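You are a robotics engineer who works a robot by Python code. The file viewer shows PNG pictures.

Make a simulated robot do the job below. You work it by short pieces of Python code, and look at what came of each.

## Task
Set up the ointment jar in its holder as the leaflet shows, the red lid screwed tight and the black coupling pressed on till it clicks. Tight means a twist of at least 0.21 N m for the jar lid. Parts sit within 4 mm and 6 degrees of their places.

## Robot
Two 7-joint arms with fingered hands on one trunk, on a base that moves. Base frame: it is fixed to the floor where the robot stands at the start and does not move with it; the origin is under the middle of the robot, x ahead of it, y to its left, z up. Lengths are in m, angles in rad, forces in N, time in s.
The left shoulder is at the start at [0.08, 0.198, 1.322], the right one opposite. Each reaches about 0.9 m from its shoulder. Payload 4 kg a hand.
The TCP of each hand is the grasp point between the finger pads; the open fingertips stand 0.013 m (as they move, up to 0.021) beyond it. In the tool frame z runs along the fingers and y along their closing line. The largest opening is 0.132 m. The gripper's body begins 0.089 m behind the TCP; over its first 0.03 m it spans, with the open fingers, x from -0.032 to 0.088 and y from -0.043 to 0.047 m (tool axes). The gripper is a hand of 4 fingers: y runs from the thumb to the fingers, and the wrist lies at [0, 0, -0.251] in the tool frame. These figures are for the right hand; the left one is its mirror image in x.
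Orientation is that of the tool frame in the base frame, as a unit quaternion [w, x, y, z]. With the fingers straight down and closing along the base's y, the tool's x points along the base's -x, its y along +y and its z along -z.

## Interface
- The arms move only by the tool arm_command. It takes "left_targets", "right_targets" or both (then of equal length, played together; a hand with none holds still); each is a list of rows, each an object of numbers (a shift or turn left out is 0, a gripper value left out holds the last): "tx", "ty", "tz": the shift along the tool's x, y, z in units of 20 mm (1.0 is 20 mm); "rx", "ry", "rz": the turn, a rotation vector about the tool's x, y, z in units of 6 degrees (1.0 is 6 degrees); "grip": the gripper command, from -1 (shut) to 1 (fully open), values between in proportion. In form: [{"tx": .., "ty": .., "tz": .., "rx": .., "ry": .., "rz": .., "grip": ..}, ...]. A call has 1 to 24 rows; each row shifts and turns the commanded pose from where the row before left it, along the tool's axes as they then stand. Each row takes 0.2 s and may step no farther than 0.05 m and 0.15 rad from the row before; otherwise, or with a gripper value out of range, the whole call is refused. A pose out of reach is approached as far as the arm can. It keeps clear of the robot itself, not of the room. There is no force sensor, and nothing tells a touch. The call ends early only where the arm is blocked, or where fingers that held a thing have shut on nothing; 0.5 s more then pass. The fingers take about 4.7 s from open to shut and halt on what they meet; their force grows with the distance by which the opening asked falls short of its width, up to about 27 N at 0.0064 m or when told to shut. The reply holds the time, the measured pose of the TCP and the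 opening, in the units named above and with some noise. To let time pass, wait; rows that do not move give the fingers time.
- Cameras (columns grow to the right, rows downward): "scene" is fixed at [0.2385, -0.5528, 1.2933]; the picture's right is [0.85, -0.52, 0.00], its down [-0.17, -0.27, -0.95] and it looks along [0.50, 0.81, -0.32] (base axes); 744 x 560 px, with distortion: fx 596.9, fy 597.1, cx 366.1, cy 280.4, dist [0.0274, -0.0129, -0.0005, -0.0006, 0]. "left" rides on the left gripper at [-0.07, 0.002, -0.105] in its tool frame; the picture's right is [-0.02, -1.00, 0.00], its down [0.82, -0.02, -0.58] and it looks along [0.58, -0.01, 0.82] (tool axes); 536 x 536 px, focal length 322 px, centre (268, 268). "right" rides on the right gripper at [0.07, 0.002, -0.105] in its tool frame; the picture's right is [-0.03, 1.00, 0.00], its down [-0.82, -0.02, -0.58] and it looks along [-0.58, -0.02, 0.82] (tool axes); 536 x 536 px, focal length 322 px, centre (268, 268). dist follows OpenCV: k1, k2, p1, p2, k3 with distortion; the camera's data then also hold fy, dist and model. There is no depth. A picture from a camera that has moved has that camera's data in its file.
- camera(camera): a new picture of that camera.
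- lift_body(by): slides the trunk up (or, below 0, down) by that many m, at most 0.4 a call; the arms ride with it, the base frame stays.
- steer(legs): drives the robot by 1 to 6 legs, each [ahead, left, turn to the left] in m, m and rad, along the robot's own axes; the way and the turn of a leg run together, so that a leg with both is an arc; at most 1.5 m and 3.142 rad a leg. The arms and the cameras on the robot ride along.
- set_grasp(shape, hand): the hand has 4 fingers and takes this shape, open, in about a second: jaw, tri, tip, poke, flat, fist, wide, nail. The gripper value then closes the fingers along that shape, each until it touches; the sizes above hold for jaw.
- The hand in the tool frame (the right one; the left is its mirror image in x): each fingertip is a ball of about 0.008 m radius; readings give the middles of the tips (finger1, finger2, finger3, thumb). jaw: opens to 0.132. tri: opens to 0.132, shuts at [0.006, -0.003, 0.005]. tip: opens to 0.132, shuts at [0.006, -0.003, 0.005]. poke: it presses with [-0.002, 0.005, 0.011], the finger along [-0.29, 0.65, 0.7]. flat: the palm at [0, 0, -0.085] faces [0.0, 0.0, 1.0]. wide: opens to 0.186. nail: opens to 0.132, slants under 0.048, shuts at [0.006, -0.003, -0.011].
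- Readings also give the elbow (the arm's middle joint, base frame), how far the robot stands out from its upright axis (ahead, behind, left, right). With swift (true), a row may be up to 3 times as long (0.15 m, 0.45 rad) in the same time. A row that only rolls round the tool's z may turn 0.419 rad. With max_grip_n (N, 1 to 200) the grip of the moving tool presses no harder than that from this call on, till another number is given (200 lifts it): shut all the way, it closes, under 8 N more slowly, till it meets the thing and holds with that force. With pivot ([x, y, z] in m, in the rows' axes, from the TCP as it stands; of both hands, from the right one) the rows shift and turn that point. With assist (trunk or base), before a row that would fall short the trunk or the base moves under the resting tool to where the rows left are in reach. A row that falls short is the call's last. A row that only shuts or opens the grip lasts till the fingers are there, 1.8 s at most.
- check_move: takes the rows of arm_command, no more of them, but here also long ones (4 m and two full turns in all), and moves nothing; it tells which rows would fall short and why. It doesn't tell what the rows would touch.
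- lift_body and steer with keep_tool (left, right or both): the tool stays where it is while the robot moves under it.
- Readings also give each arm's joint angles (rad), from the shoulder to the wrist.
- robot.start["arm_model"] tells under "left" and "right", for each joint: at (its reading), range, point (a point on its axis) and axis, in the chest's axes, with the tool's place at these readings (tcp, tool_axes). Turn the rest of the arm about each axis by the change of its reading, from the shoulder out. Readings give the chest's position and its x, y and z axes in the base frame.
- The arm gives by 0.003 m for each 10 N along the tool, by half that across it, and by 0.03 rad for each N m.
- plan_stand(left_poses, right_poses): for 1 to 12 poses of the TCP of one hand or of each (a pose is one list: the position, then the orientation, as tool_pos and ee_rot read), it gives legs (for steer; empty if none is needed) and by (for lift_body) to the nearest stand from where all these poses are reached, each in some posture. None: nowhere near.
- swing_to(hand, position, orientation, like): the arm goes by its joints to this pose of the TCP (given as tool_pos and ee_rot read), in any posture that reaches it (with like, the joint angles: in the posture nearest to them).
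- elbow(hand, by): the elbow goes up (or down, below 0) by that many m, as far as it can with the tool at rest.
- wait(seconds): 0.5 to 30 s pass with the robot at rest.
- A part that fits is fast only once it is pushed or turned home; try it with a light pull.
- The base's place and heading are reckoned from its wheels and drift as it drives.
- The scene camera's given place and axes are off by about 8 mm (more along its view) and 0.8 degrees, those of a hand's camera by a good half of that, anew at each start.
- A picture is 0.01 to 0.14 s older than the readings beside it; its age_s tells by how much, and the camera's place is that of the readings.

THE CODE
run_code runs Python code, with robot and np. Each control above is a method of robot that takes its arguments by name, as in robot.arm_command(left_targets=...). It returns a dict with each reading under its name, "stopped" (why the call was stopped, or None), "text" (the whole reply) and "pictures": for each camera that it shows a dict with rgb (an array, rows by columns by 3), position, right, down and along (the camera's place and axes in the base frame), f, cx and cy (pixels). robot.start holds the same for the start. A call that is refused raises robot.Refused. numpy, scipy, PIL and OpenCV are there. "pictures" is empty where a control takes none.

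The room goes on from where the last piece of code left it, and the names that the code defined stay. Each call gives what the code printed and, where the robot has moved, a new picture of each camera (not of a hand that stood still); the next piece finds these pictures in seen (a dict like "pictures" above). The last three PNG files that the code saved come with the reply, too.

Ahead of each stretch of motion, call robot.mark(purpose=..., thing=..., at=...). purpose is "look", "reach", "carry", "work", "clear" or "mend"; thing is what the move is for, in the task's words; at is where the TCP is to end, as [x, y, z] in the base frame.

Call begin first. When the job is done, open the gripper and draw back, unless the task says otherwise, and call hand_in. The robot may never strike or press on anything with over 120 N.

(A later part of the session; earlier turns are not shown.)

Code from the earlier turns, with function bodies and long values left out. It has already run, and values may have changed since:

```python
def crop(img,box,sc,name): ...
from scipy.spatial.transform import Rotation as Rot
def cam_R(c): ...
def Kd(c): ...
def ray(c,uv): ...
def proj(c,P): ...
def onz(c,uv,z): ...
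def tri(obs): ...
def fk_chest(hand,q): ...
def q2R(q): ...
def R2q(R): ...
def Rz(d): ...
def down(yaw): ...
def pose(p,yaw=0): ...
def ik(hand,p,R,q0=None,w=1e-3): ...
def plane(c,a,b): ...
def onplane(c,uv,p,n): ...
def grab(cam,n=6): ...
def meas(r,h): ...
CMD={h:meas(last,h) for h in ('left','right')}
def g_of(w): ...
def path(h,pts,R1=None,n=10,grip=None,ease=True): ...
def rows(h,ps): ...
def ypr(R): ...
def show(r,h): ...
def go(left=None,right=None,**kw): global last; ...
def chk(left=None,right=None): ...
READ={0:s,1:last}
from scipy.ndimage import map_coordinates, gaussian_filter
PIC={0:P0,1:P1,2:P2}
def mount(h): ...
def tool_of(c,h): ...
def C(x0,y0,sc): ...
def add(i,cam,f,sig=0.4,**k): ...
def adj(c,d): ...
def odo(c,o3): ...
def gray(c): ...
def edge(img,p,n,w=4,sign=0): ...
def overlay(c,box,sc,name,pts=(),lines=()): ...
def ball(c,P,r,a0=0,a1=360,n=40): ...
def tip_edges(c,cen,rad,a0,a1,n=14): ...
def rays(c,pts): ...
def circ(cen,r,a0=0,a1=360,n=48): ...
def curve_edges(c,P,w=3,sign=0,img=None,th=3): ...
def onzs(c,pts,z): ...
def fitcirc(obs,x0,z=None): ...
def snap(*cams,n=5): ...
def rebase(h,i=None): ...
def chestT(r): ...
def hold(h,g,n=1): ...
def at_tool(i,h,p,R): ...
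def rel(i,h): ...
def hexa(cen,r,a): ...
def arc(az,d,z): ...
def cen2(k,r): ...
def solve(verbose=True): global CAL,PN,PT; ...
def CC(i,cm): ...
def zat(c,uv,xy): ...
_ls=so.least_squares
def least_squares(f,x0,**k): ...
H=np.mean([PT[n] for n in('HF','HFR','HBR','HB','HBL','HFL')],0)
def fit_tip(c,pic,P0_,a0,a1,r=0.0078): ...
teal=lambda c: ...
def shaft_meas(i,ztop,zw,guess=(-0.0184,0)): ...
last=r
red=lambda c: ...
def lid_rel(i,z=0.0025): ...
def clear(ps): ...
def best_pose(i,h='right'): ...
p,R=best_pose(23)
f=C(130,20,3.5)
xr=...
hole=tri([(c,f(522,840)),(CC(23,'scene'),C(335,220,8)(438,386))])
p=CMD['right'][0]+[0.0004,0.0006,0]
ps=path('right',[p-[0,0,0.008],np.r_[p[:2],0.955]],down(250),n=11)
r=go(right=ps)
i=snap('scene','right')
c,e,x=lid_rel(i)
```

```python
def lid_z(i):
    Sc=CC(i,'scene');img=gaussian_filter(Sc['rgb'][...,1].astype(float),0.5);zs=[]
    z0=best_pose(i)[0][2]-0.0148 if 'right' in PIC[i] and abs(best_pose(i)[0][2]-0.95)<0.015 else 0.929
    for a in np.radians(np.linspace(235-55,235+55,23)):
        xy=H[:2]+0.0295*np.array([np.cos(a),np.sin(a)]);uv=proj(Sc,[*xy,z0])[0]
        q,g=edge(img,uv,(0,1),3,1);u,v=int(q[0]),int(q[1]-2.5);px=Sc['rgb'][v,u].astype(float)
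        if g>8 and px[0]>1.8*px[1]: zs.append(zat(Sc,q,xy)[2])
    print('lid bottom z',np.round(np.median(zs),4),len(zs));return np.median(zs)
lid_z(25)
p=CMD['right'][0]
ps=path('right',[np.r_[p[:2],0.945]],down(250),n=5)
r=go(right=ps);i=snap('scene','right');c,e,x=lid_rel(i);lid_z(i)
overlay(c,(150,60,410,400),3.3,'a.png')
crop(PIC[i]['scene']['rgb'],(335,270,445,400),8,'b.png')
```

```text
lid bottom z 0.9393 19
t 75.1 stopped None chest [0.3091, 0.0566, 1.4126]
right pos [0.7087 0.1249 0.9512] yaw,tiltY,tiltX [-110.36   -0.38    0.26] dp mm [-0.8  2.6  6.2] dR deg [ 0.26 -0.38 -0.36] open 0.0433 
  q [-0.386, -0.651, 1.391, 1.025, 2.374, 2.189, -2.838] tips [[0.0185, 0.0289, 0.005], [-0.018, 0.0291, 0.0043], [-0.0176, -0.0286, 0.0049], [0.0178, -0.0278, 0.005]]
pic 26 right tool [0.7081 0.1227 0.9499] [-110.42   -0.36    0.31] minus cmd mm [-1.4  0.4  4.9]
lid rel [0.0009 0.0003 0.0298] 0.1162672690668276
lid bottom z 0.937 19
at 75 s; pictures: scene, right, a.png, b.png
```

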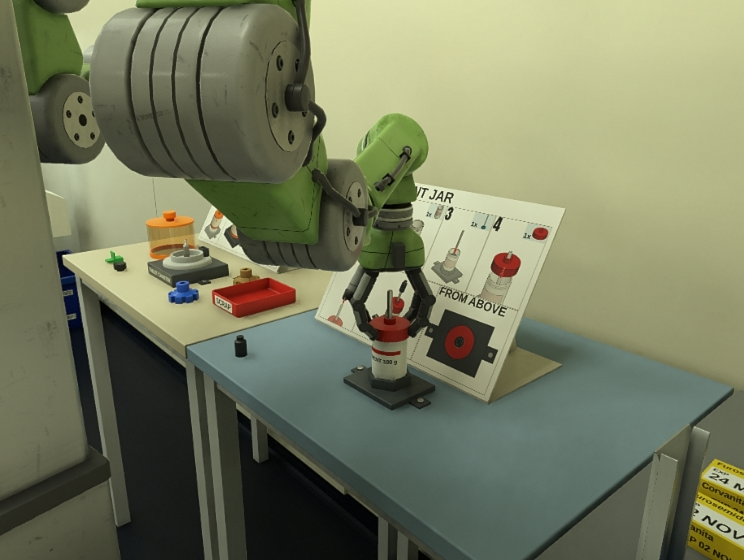

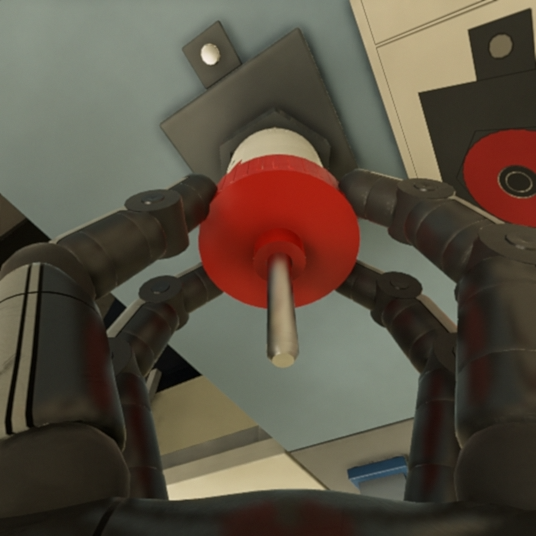

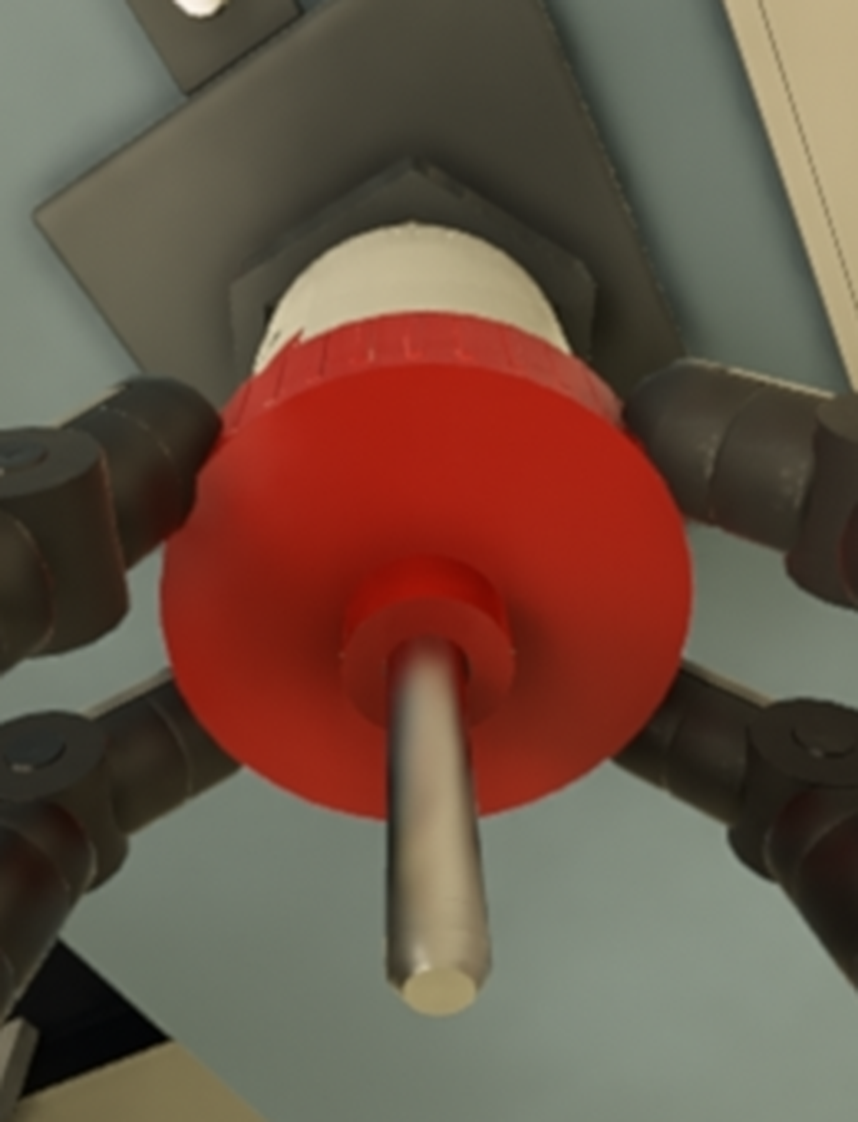

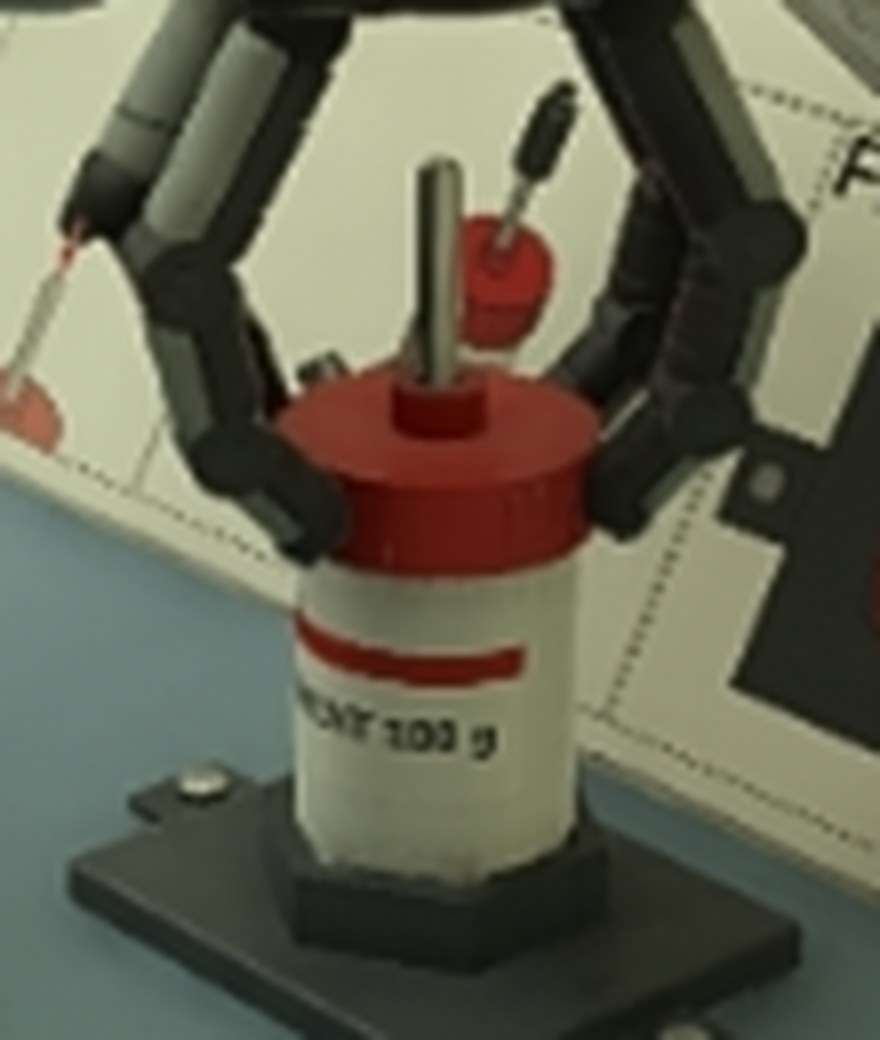

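```python
YAW=250.0
def screw(steps,dz=0,**kw):
    global YAW
    p=CMD['right'][0]+[0,0,dz];ps=[]
    for s_ in steps:
        YAW-=s_;ps.append((p,down(YAW),None))
    return go(right=ps,**kw)
_rows=rows
def rows(h,ps): return [{k:(0.0 if abs(v)<1e-7 else v) for k,v in r_.items()} for r_ in _rows(h,ps)]
robot.mark(purpose="work",thing="red lid",at=[0.709,0.123,0.947])
r=screw([8]+[15]*11+[7],dz=0.002)
i=snap('scene','right');c,e,x=lid_rel(i);lid_z(i)
overlay(c,(150,60,410,400),3.3,'a.png')
crop(PIC[i]['scene']['rgb'],(335,270,445,400),8,'b.png')
```

```text
t 78.3 stopped None chest [0.3098, 0.0575, 1.4124]
right pos [0.7089 0.1243 0.9497] yaw,tiltY,tiltX [70.21 -0.35  0.1 ] dp mm [-0.6  2.   2.7] dR deg [ 0.1  -0.35  0.21] open 0.0435 
  q [-0.389, -0.396, 0.881, 1.452, 2.152, 2.503, 0.082] tips [[0.0181, 0.0291, 0.0041], [-0.018, 0.0291, 0.0043], [-0.0176, -0.0286, 0.0049], [0.018, -0.0285, 0.0046]]
pic 27 right tool [0.7085 0.1247 0.949 ] [69.95 -0.17  0.08] minus cmd mm [-1.   2.4  2. ]
lid rel [0.0002 0.0001 0.0297] 0.10641642510588432
lid bottom z 0.9352 19
at 78 s; pictures: scene, right, a.png, b.png
```

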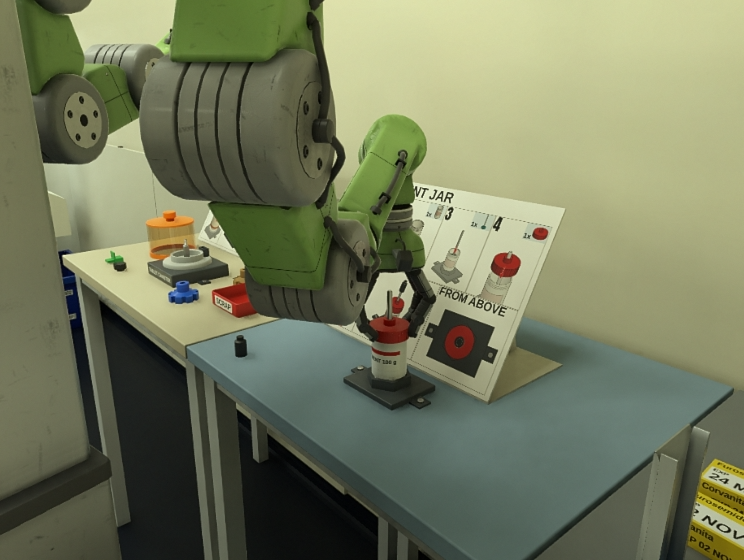

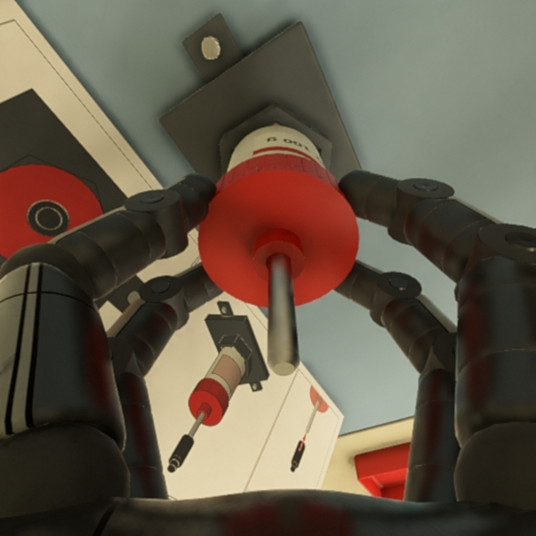

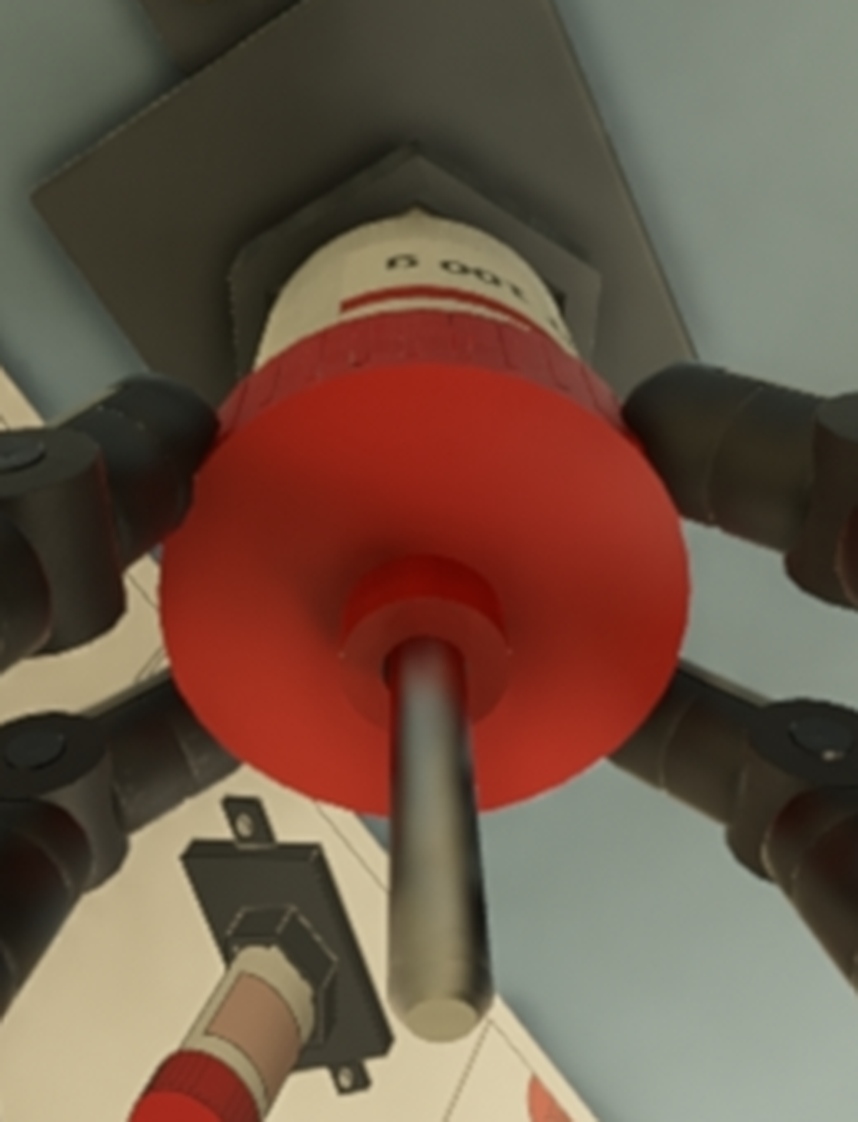

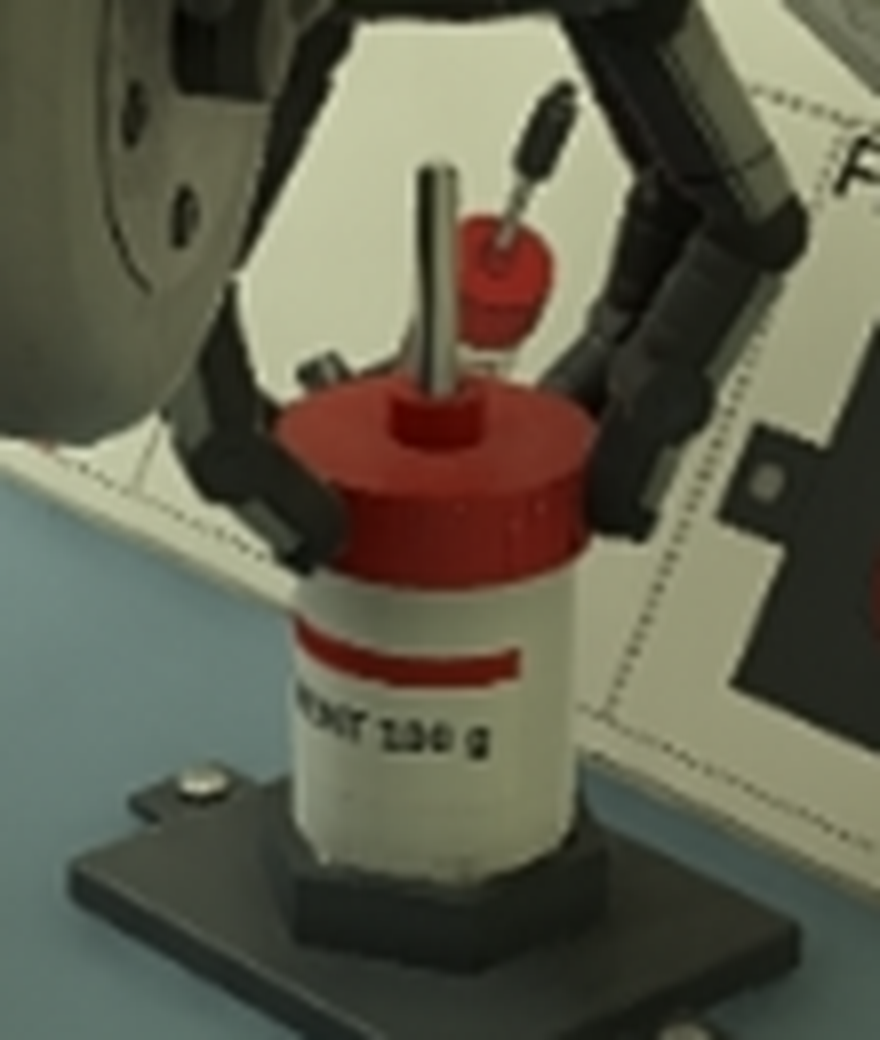

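```python
def ribs(i,x):
    c=rel(i,'right');img=gaussian_filter(c['rgb'].astype(float).sum(2),0.4);a=np.linspace(145,215,281);v=0
    for z in np.linspace(-0.011,0.0,8):
        uv=proj(c,circ([x[0],x[1],z],0.0296,145,215,281))-0.5;v=v+map_coordinates(img,[uv[:,1],uv[:,0]],order=1)
    from scipy.ndimage import gaussian_filter1d as g1
    return a,(v-g1(v,12))/8
RB={}
def status(i):
    c,e,x=lid_rel(i);lid_z(i);RB[i]=ribs(i,x)
    p,R=best_pose(i);lag=np.degrees(Rot.from_matrix(R@CMD['right'][1].T).as_rotvec())[2];print('turned',250-YAW,'lag deg',round(lag,2),'elbow',last['right_elbow'],[l for l in last['text'].split('\n') if 'allow' in l])
    overlay(c,(190,100,370,230),6,'a.png');crop(PIC[i]['scene']['rgb'],(335,270,445,400),8,'b.png')
for k in (22,23,25,26,27): RB[k]=ribs(k,lid_rel(k)[2])
r=screw([8]+[14]*7+[9,5],dz=-0.0012,max_grip_n=13)
i=snap('scene','right');status(i)
Ns=np.arange(20,100);pw=sum(np.abs([np.sum(v*np.exp(1j*N*np.radians(a))) for N in Ns])**2 for a,v in RB.values());print(Ns[np.argsort(-pw)[:6]])
N=Ns[np.argmax(pw)]
for k,(a,v) in RB.items(): z=np.sum(v*np.exp(1j*N*np.radians(a-180)));print(k,abs(z).round(),np.degrees(np.angle(z))/N)
```

```text
lid rel [-0.0003  0.0002  0.0298] 0.05523310825805011
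lid rel [-0.0007  0.0003  0.0298] 0.15774397686484434
lid rel [-0.0003  0.0004  0.0297] 0.17483073432856058
lid rel [0.0009 0.0003 0.0298] 0.1162672690668276
lid rel [0.0002 0.0001 0.0297] 0.10641642510588432
t 80.8 stopped None chest [0.3094, 0.0579, 1.4124]
right pos [0.7087 0.1242 0.9477] yaw,tiltY,tiltX [-50.16  -0.31  -0.15] dp mm [-0.8  1.9  1.9] dR deg [-0.15 -0.31 -0.16] open 0.0442 
  q [-0.387, -0.18, 0.473, 1.737, 1.955, 2.738, 1.981] tips [[0.0172, 0.0289, 0.0046], [-0.0171, 0.0284, 0.0048], [-0.0176, -0.0292, 0.004], [0.018, -0.0285, 0.0046]]
pic 28 right tool [0.7094 0.1215 0.9475] [-50.19  -0.31   0.08] minus cmd mm [-0.1 -0.8  1.7]
lid rel [ 0.0003 -0.0001  0.0297] 0.08063097513739265
lid bottom z 0.9337 13
turned 300.0 lag deg -0.18 elbow [0.488, -0.0718, 1.0968] ["right joints allow a turn about the tool's z of: [1.047, -5.411]"]
[31 32 30 33 68 69]
22 258.0 0.6077269303757362
23 683.0 1.363916003839113
25 560.0 1.6645067302551775
26 333.0 2.1446101811831397
27 356.0 1.5053643447099048
28 328.0 1.8414506332686802
at 81 s; pictures: scene, right, a.png, b.png
```

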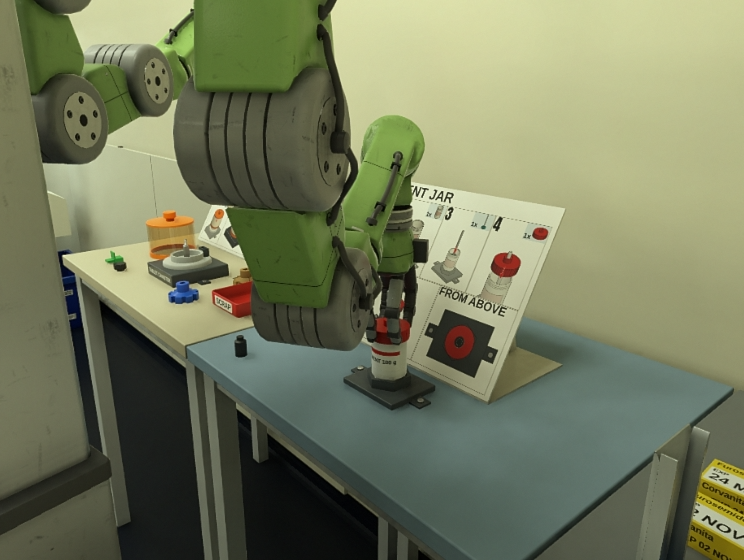

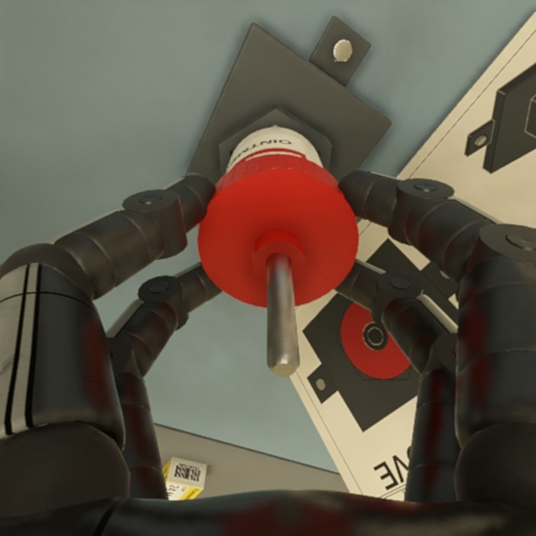

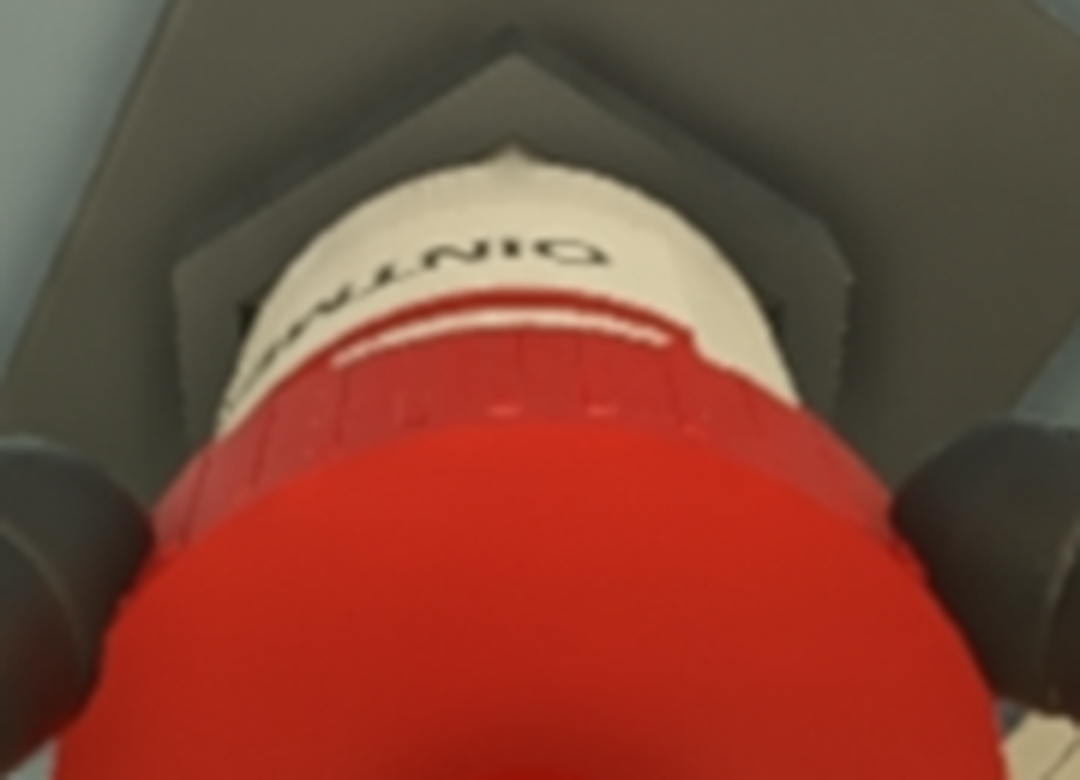

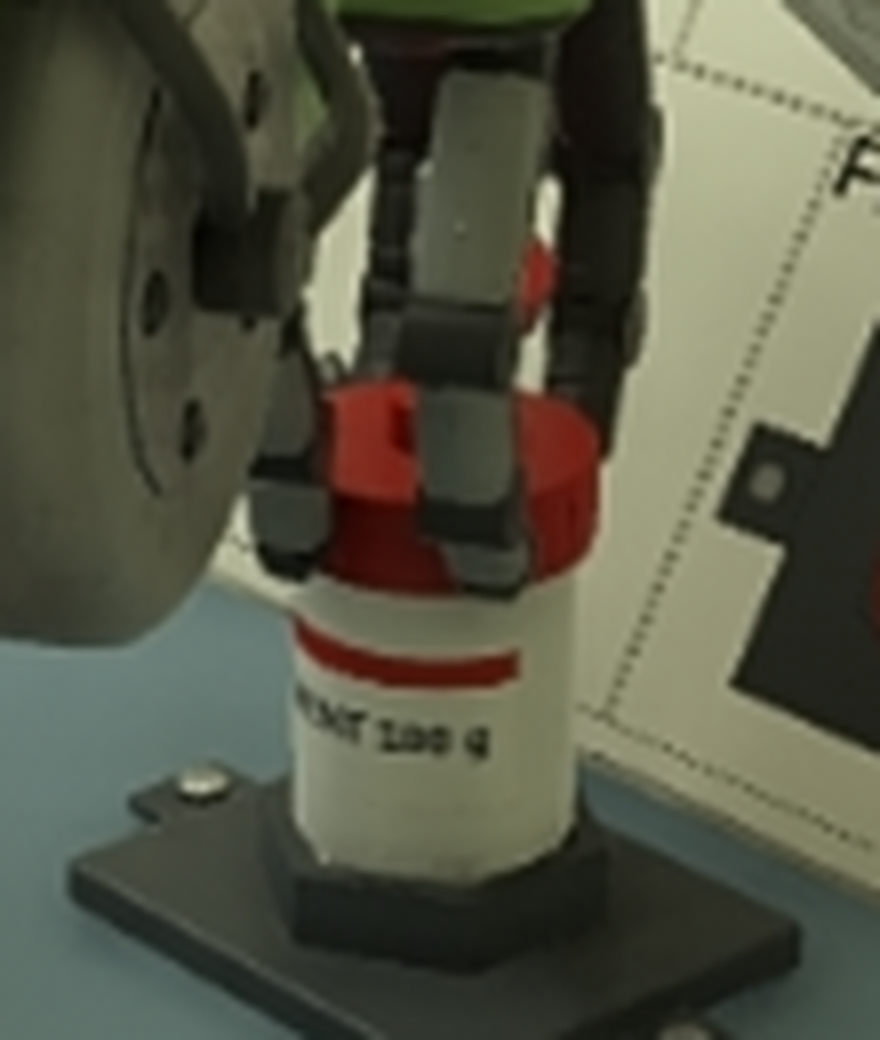

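```python
def phase(i):
    a,v=RB[i];z=np.sum(v*np.exp(1j*32*np.radians(a-180)));print('rib phase',i,abs(z).round(),round(np.degrees(np.angle(z))/32,2))
r=screw([7,10,10,10,8,5],dz=-0.0005)
i=snap('scene','right');status(i);phase(i-1);phase(i)
```

```text
t 82.5 stopped None chest [0.3098, 0.0575, 1.4124]
right pos [0.7084 0.1245 0.9473] yaw,tiltY,tiltX [-99.73  -0.19   0.31] dp mm [-1.1  2.2  2. ] dR deg [ 0.31 -0.19  0.27] open 0.0441 
  q [-0.389, -0.082, 0.29, 1.854, 1.871, 2.834, 2.763] tips [[0.0172, 0.0289, 0.0046], [-0.0171, 0.0284, 0.0048], [-0.0177, -0.0295, 0.0041], [0.018, -0.0285, 0.0046]]
pic 29 right tool [0.7071 0.1222 0.9464] [-99.84  -0.36   0.17] minus cmd mm [-2.4 -0.1  1.1]
lid rel [0.     0.0001 0.0301] 0.1352357889811695
lid bottom z 0.9336 16
turned 350.0 lag deg 0.22 elbow [0.4923, -0.069, 1.0869] ["right joints allow a turn about the tool's z of: [0.175, -6.283]"]
rib phase 28 330.0 2.0
rib phase 29 473.0 1.98
at 82 s; pictures: scene, right, a.png, b.png
```

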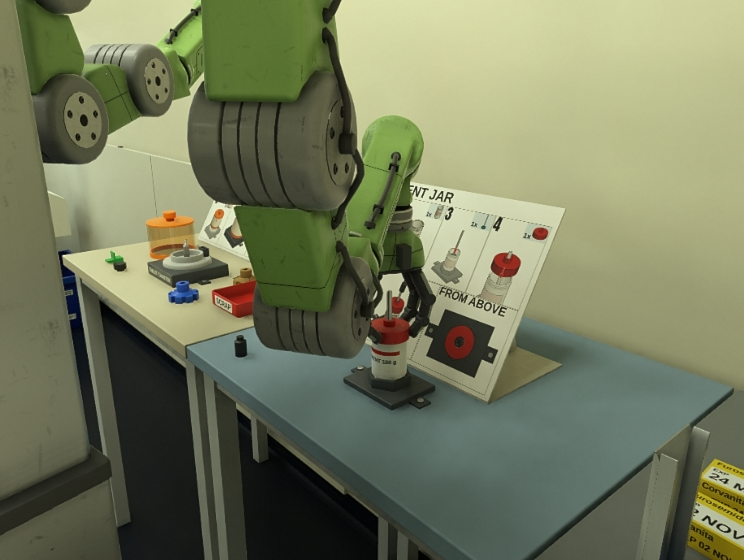

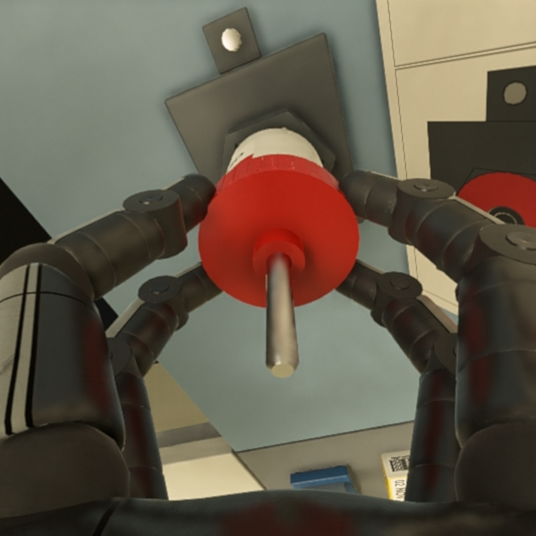

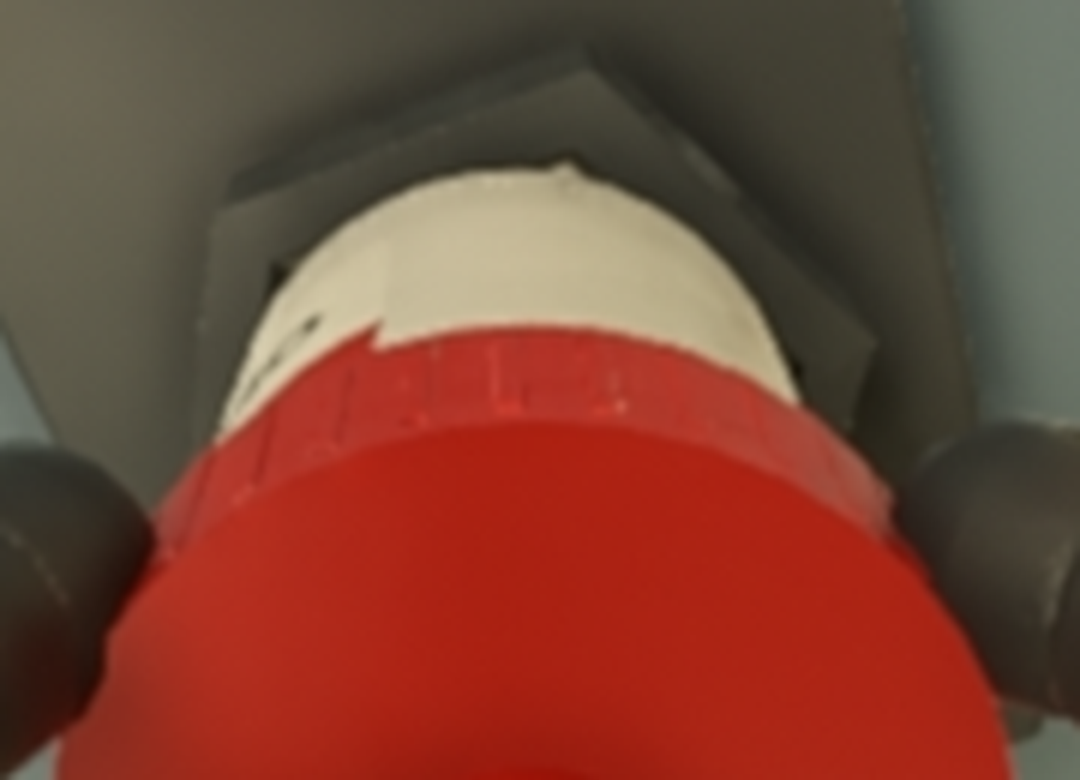

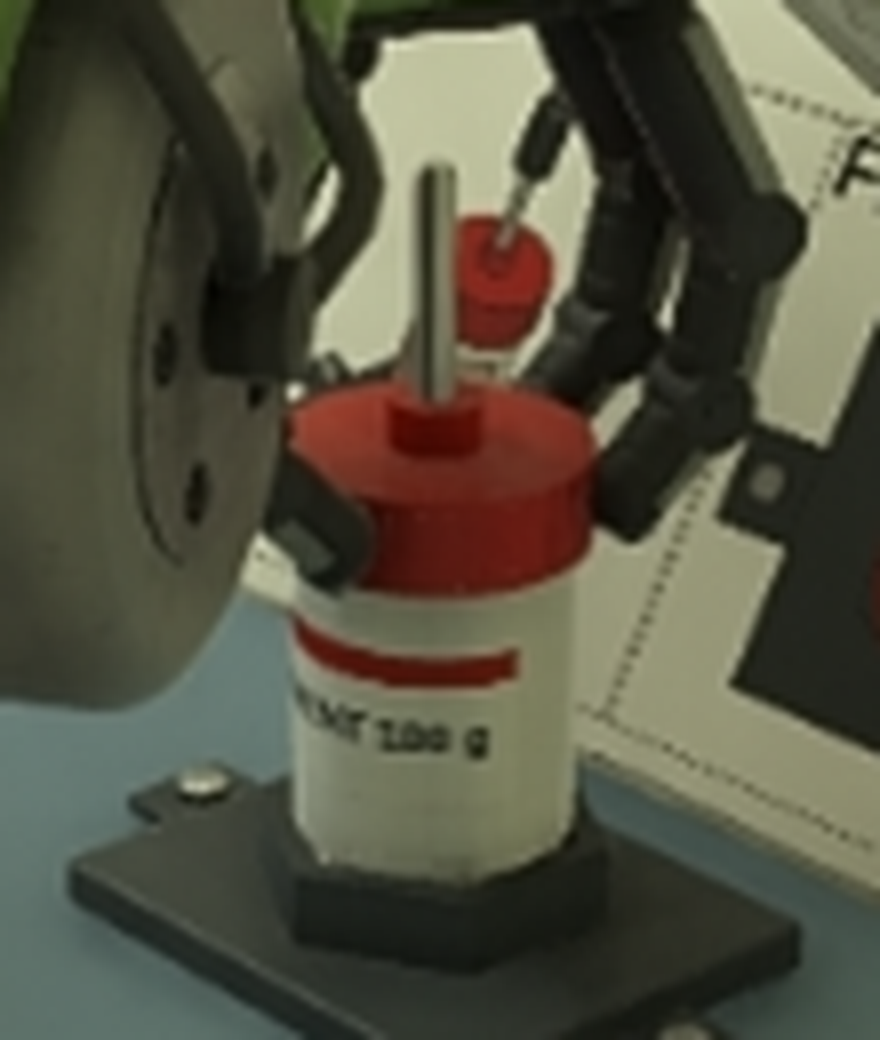

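```python
r=go(right=hold('right',g_of(0.066)))
r=screw([-8,-16]+[-22]*12+[-12],dz=0.0028)
assert not r['stopped']
i=snap('right');lid_rel(i)
r=go(right=hold('right',-1),max_grip_n=14)
i=snap('scene','right');status(i);phase(i)
```

```text
t 83.8 stopped None chest [0.3107, 0.0575, 1.4134]
right pos [0.7074 0.1224 0.9453] yaw,tiltY,tiltX [-99.73  -0.03   0.32] dp mm [-2.1  0.1  0. ] dR deg [ 0.32 -0.03  0.27] open 0.0663 
  q [-0.389, -0.077, 0.274, 1.859, 1.885, 2.819, 2.779] tips [[0.0174, 0.0411, 0.005], [-0.0183, 0.0403, 0.0062], [-0.0183, -0.0405, 0.0048], [0.0191, -0.041, 0.0059]]
t 87.3 stopped None chest [0.3106, 0.0573, 1.4134]
right pos [0.7093 0.1226 0.9482] yaw,tiltY,tiltX [-159.85   -0.02   -0.11] dp mm [-0.2  0.3  0.1] dR deg [-0.11 -0.02  0.15] open 0.0662 
  q [-0.387, -0.567, 1.206, 1.189, 2.297, 2.306, -2.049] tips [[0.0174, 0.0411, 0.005], [-0.0183, 0.0403, 0.0062], [-0.0183, -0.0405, 0.0048], [0.0191, -0.041, 0.0059]]
pic 30 right tool [0.7066 0.1216 0.9459] [-159.94   -0.07   -0.15] minus cmd mm [-2.9 -0.7 -2.2]
lid rel [ 0.0004 -0.      0.0298] 0.04345484022454278
t 89.0 stopped None chest [0.3108, 0.0574, 1.4134]
right pos [0.7093 0.1226 0.9477] yaw,tiltY,tiltX [-159.96    0.11   -0.02] dp mm [-0.2  0.3 -0.4] dR deg [-0.02  0.11  0.04] open 0.043 
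  q [-0.387, -0.567, 1.203, 1.189, 2.297, 2.306, -2.044] tips [[0.0185, 0.0304, 0.0049], [-0.0184, 0.0288, 0.0048], [-0.0181, -0.0295, 0.005], [0.0189, -0.0291, 0.0045]]
pic 31 right tool [0.7064 0.1234 0.9474] [-160.07   -0.01   -0.14] minus cmd mm [-3.1  1.1 -0.7]
lid rel [0.0006 0.0003 0.0301] 0.14094269747416505
lid bottom z 0.9338 14
turned 50.0 lag deg -0.02 elbow [0.4781, -0.0763, 1.1576] ["right joints allow a turn about the tool's z of: [5.411, -1.047]"]
rib phase 31 360.0 0.07
at 89 s; pictures: scene, right, a.png, b.png
```

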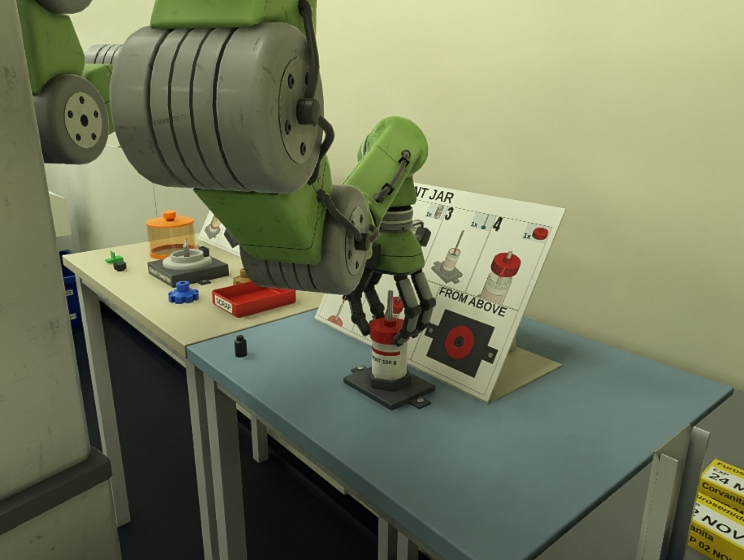

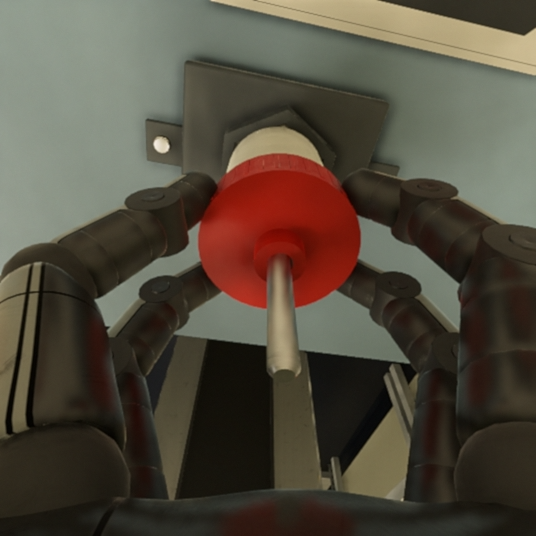

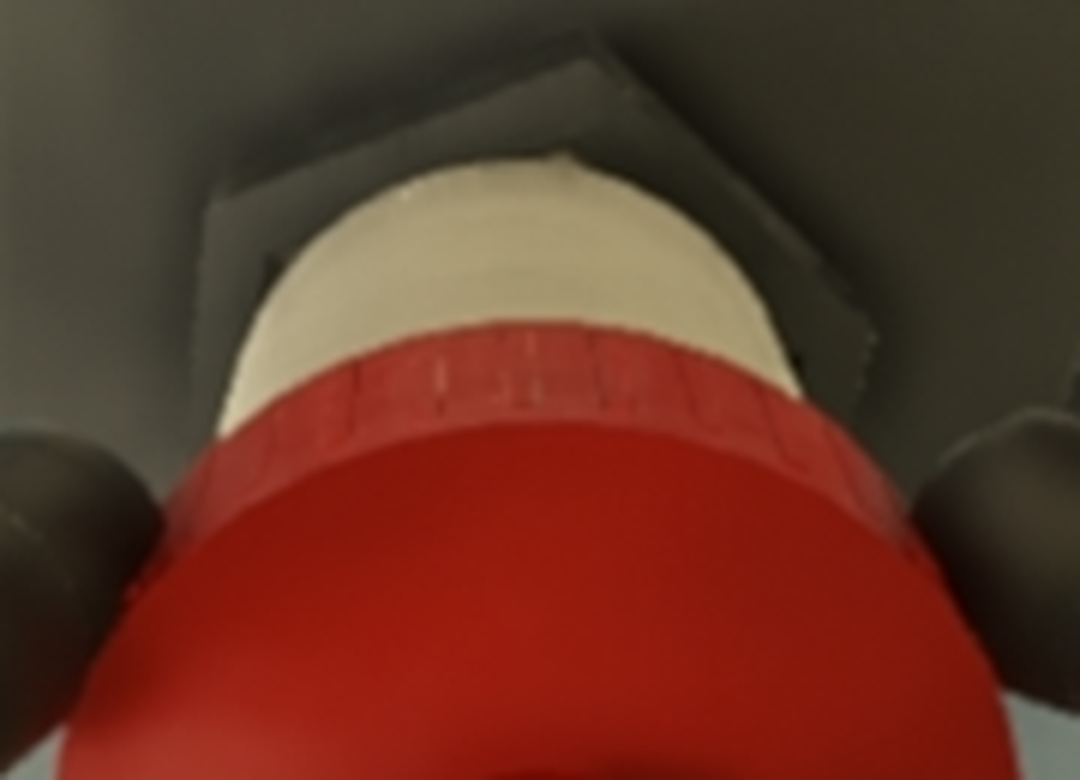

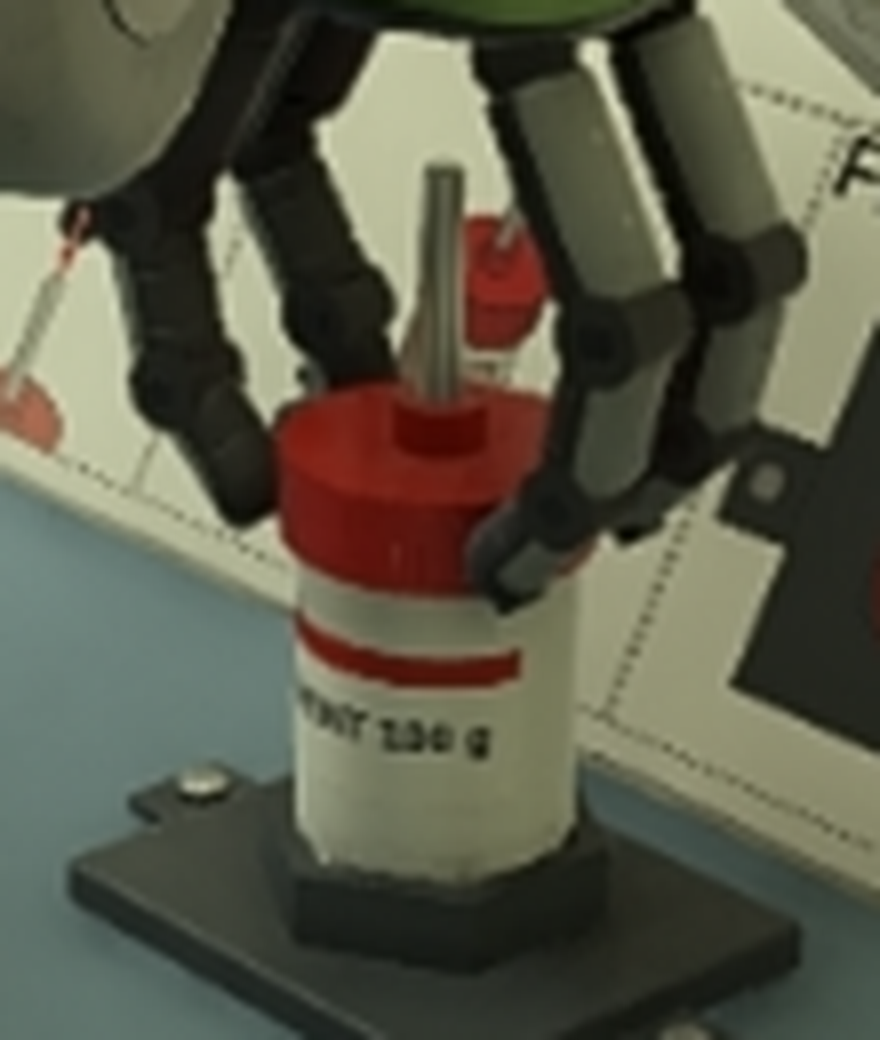

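```python
r=screw([6]+[10]*7+[4],dz=-0.002)
i=snap('scene','right');status(i);phase(i-1);phase(i)
```

```text
t 91.1 stopped None chest [0.3108, 0.0576, 1.4134]
right pos [0.7083 0.1237 0.9471] yaw,tiltY,tiltX [120.1   -0.16   0.04] dp mm [-1.2  1.4  1. ] dR deg [ 0.04 -0.16  0.1 ] open 0.043 
  q [-0.387, -0.449, 0.967, 1.382, 2.204, 2.435, -0.742] tips [[0.0185, 0.0304, 0.0049], [-0.0184, 0.0288, 0.0048], [-0.0181, -0.0295, 0.005], [0.0189, -0.0291, 0.0045]]
pic 32 right tool [0.7071 0.1229 0.9452] [120.02  -0.15   0.07] minus cmd mm [-2.4  0.6 -0.9]
lid rel [0.0009 0.0003 0.0304] 0.11397363601264865
lid bottom z 0.9327 14
turned 130.0 lag deg 0.06 elbow [0.4782, -0.0775, 1.1323] ["right joints allow a turn about the tool's z of: [4.014, -2.443]"]
rib phase 31 360.0 0.07
rib phase 32 158.0 -0.55
at 91 s; pictures: scene, right, a.png, b.png
```

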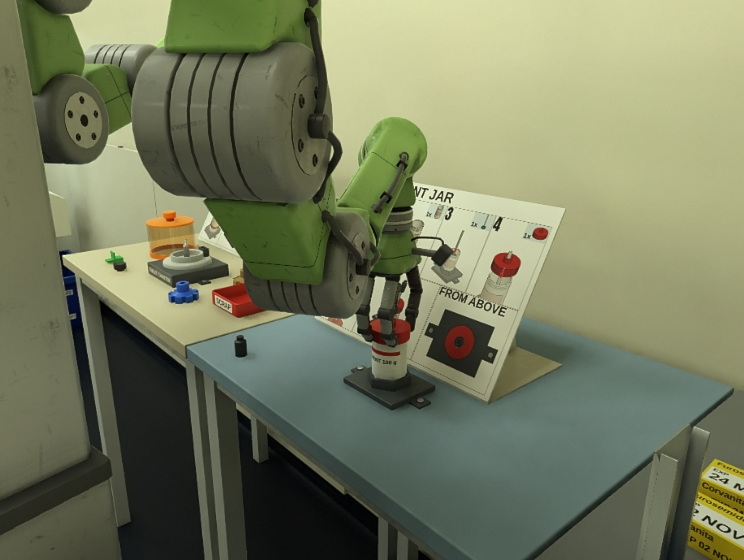

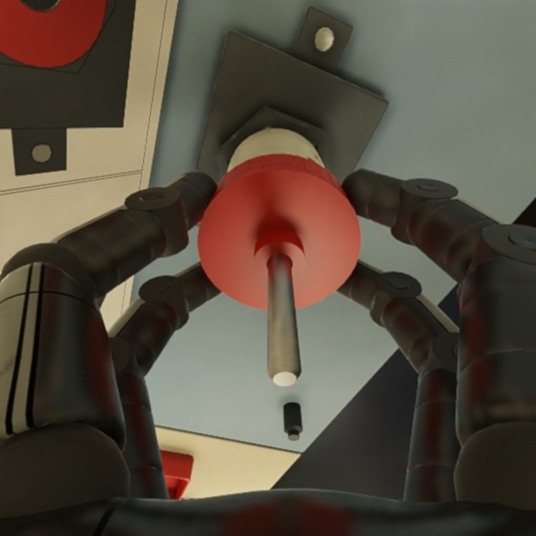

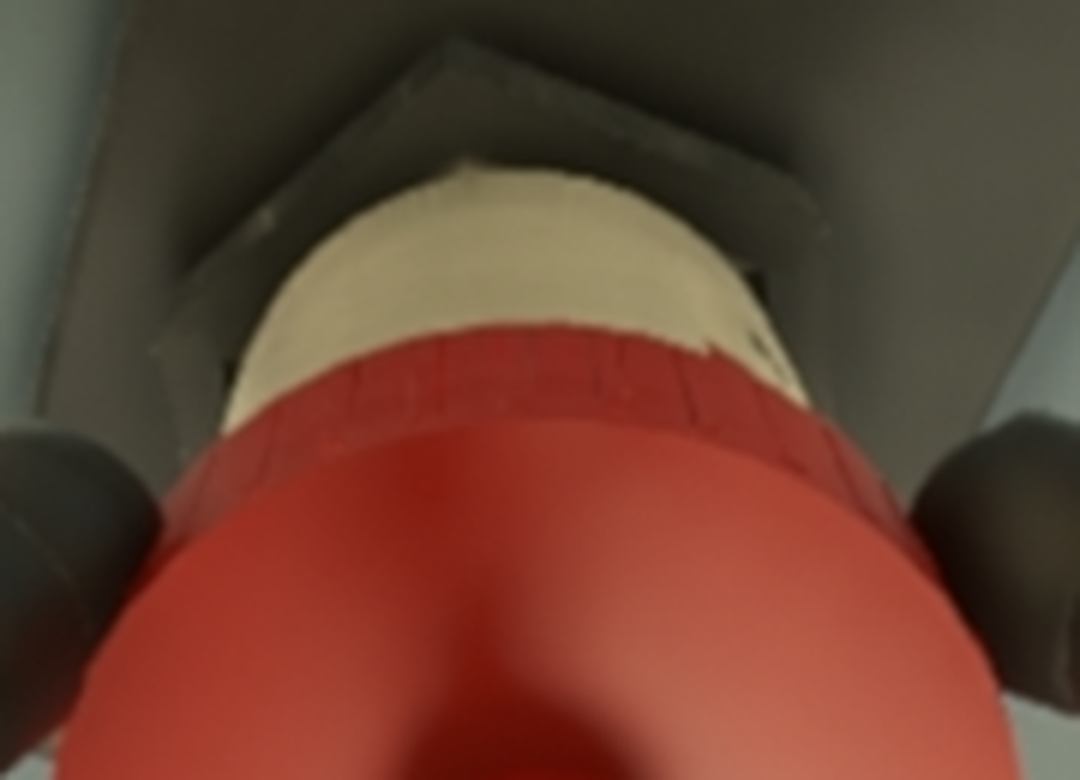

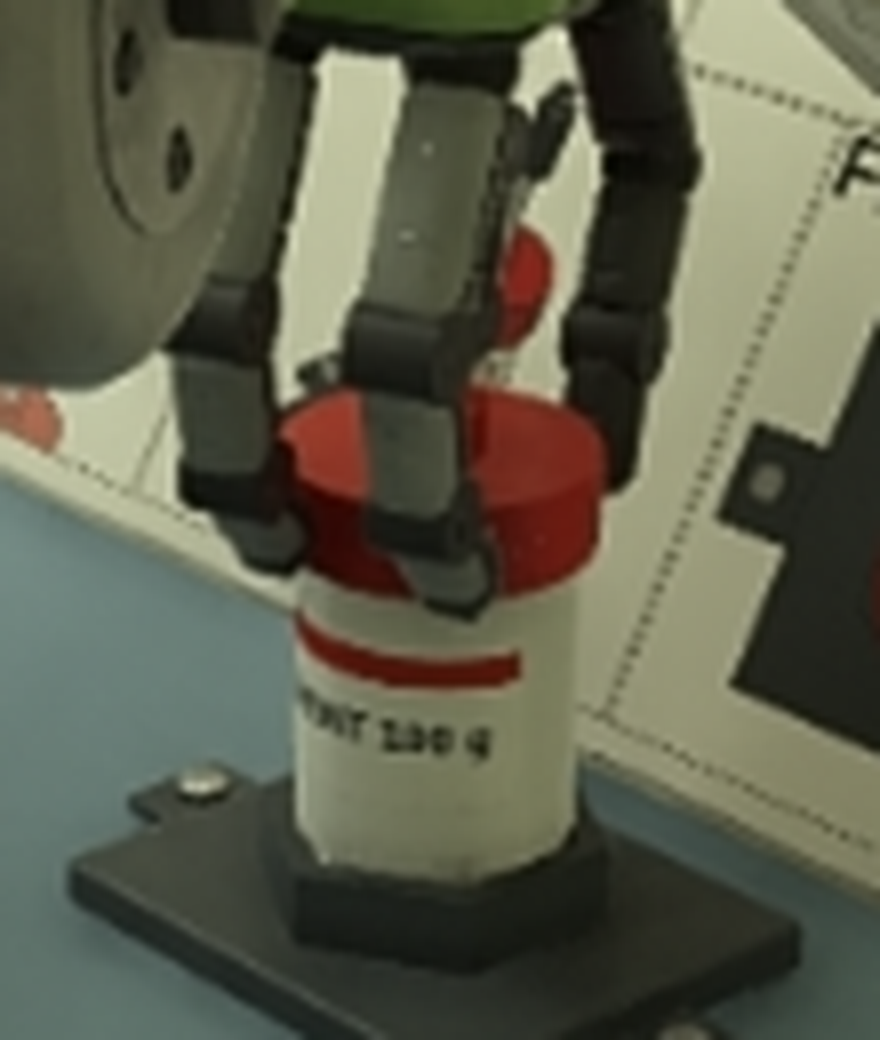

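```python
r=screw([7]+[12]*8+[7],dz=-0.001)
i=snap('scene','right');status(i);phase(i-1);phase(i)
```

```text
t 93.6 stopped None chest [0.3118, 0.0558, 1.415]
right pos [0.708  0.1238 0.945 ] yaw,tiltY,tiltX [ 9.87 -0.1   0.12] dp mm [-1.5  1.5 -0.1] dR deg [ 0.12 -0.1  -0.13] open 0.043 
  q [-0.389, -0.272, 0.639, 1.611, 2.075, 2.601, 1.054] tips [[0.0185, 0.0304, 0.0049], [-0.0184, 0.0288, 0.0048], [-0.0181, -0.0295, 0.005], [0.0189, -0.0291, 0.0045]]
pic 33 right tool [0.7079 0.1229 0.9439] [9.66 0.01 0.03] minus cmd mm [-1.6  0.6 -1.2]
lid rel [0.0011 0.0001 0.0304] 0.13777409388232575
lid bottom z 0.9319 16
turned 240.0 lag deg -0.24 elbow [0.4847, -0.0712, 1.1107] ["right joints allow a turn about the tool's z of: [2.094, -4.363]"]
rib phase 32 158.0 -0.55
rib phase 33 295.0 -0.98
at 94 s; pictures: scene, right, a.png, b.png
```

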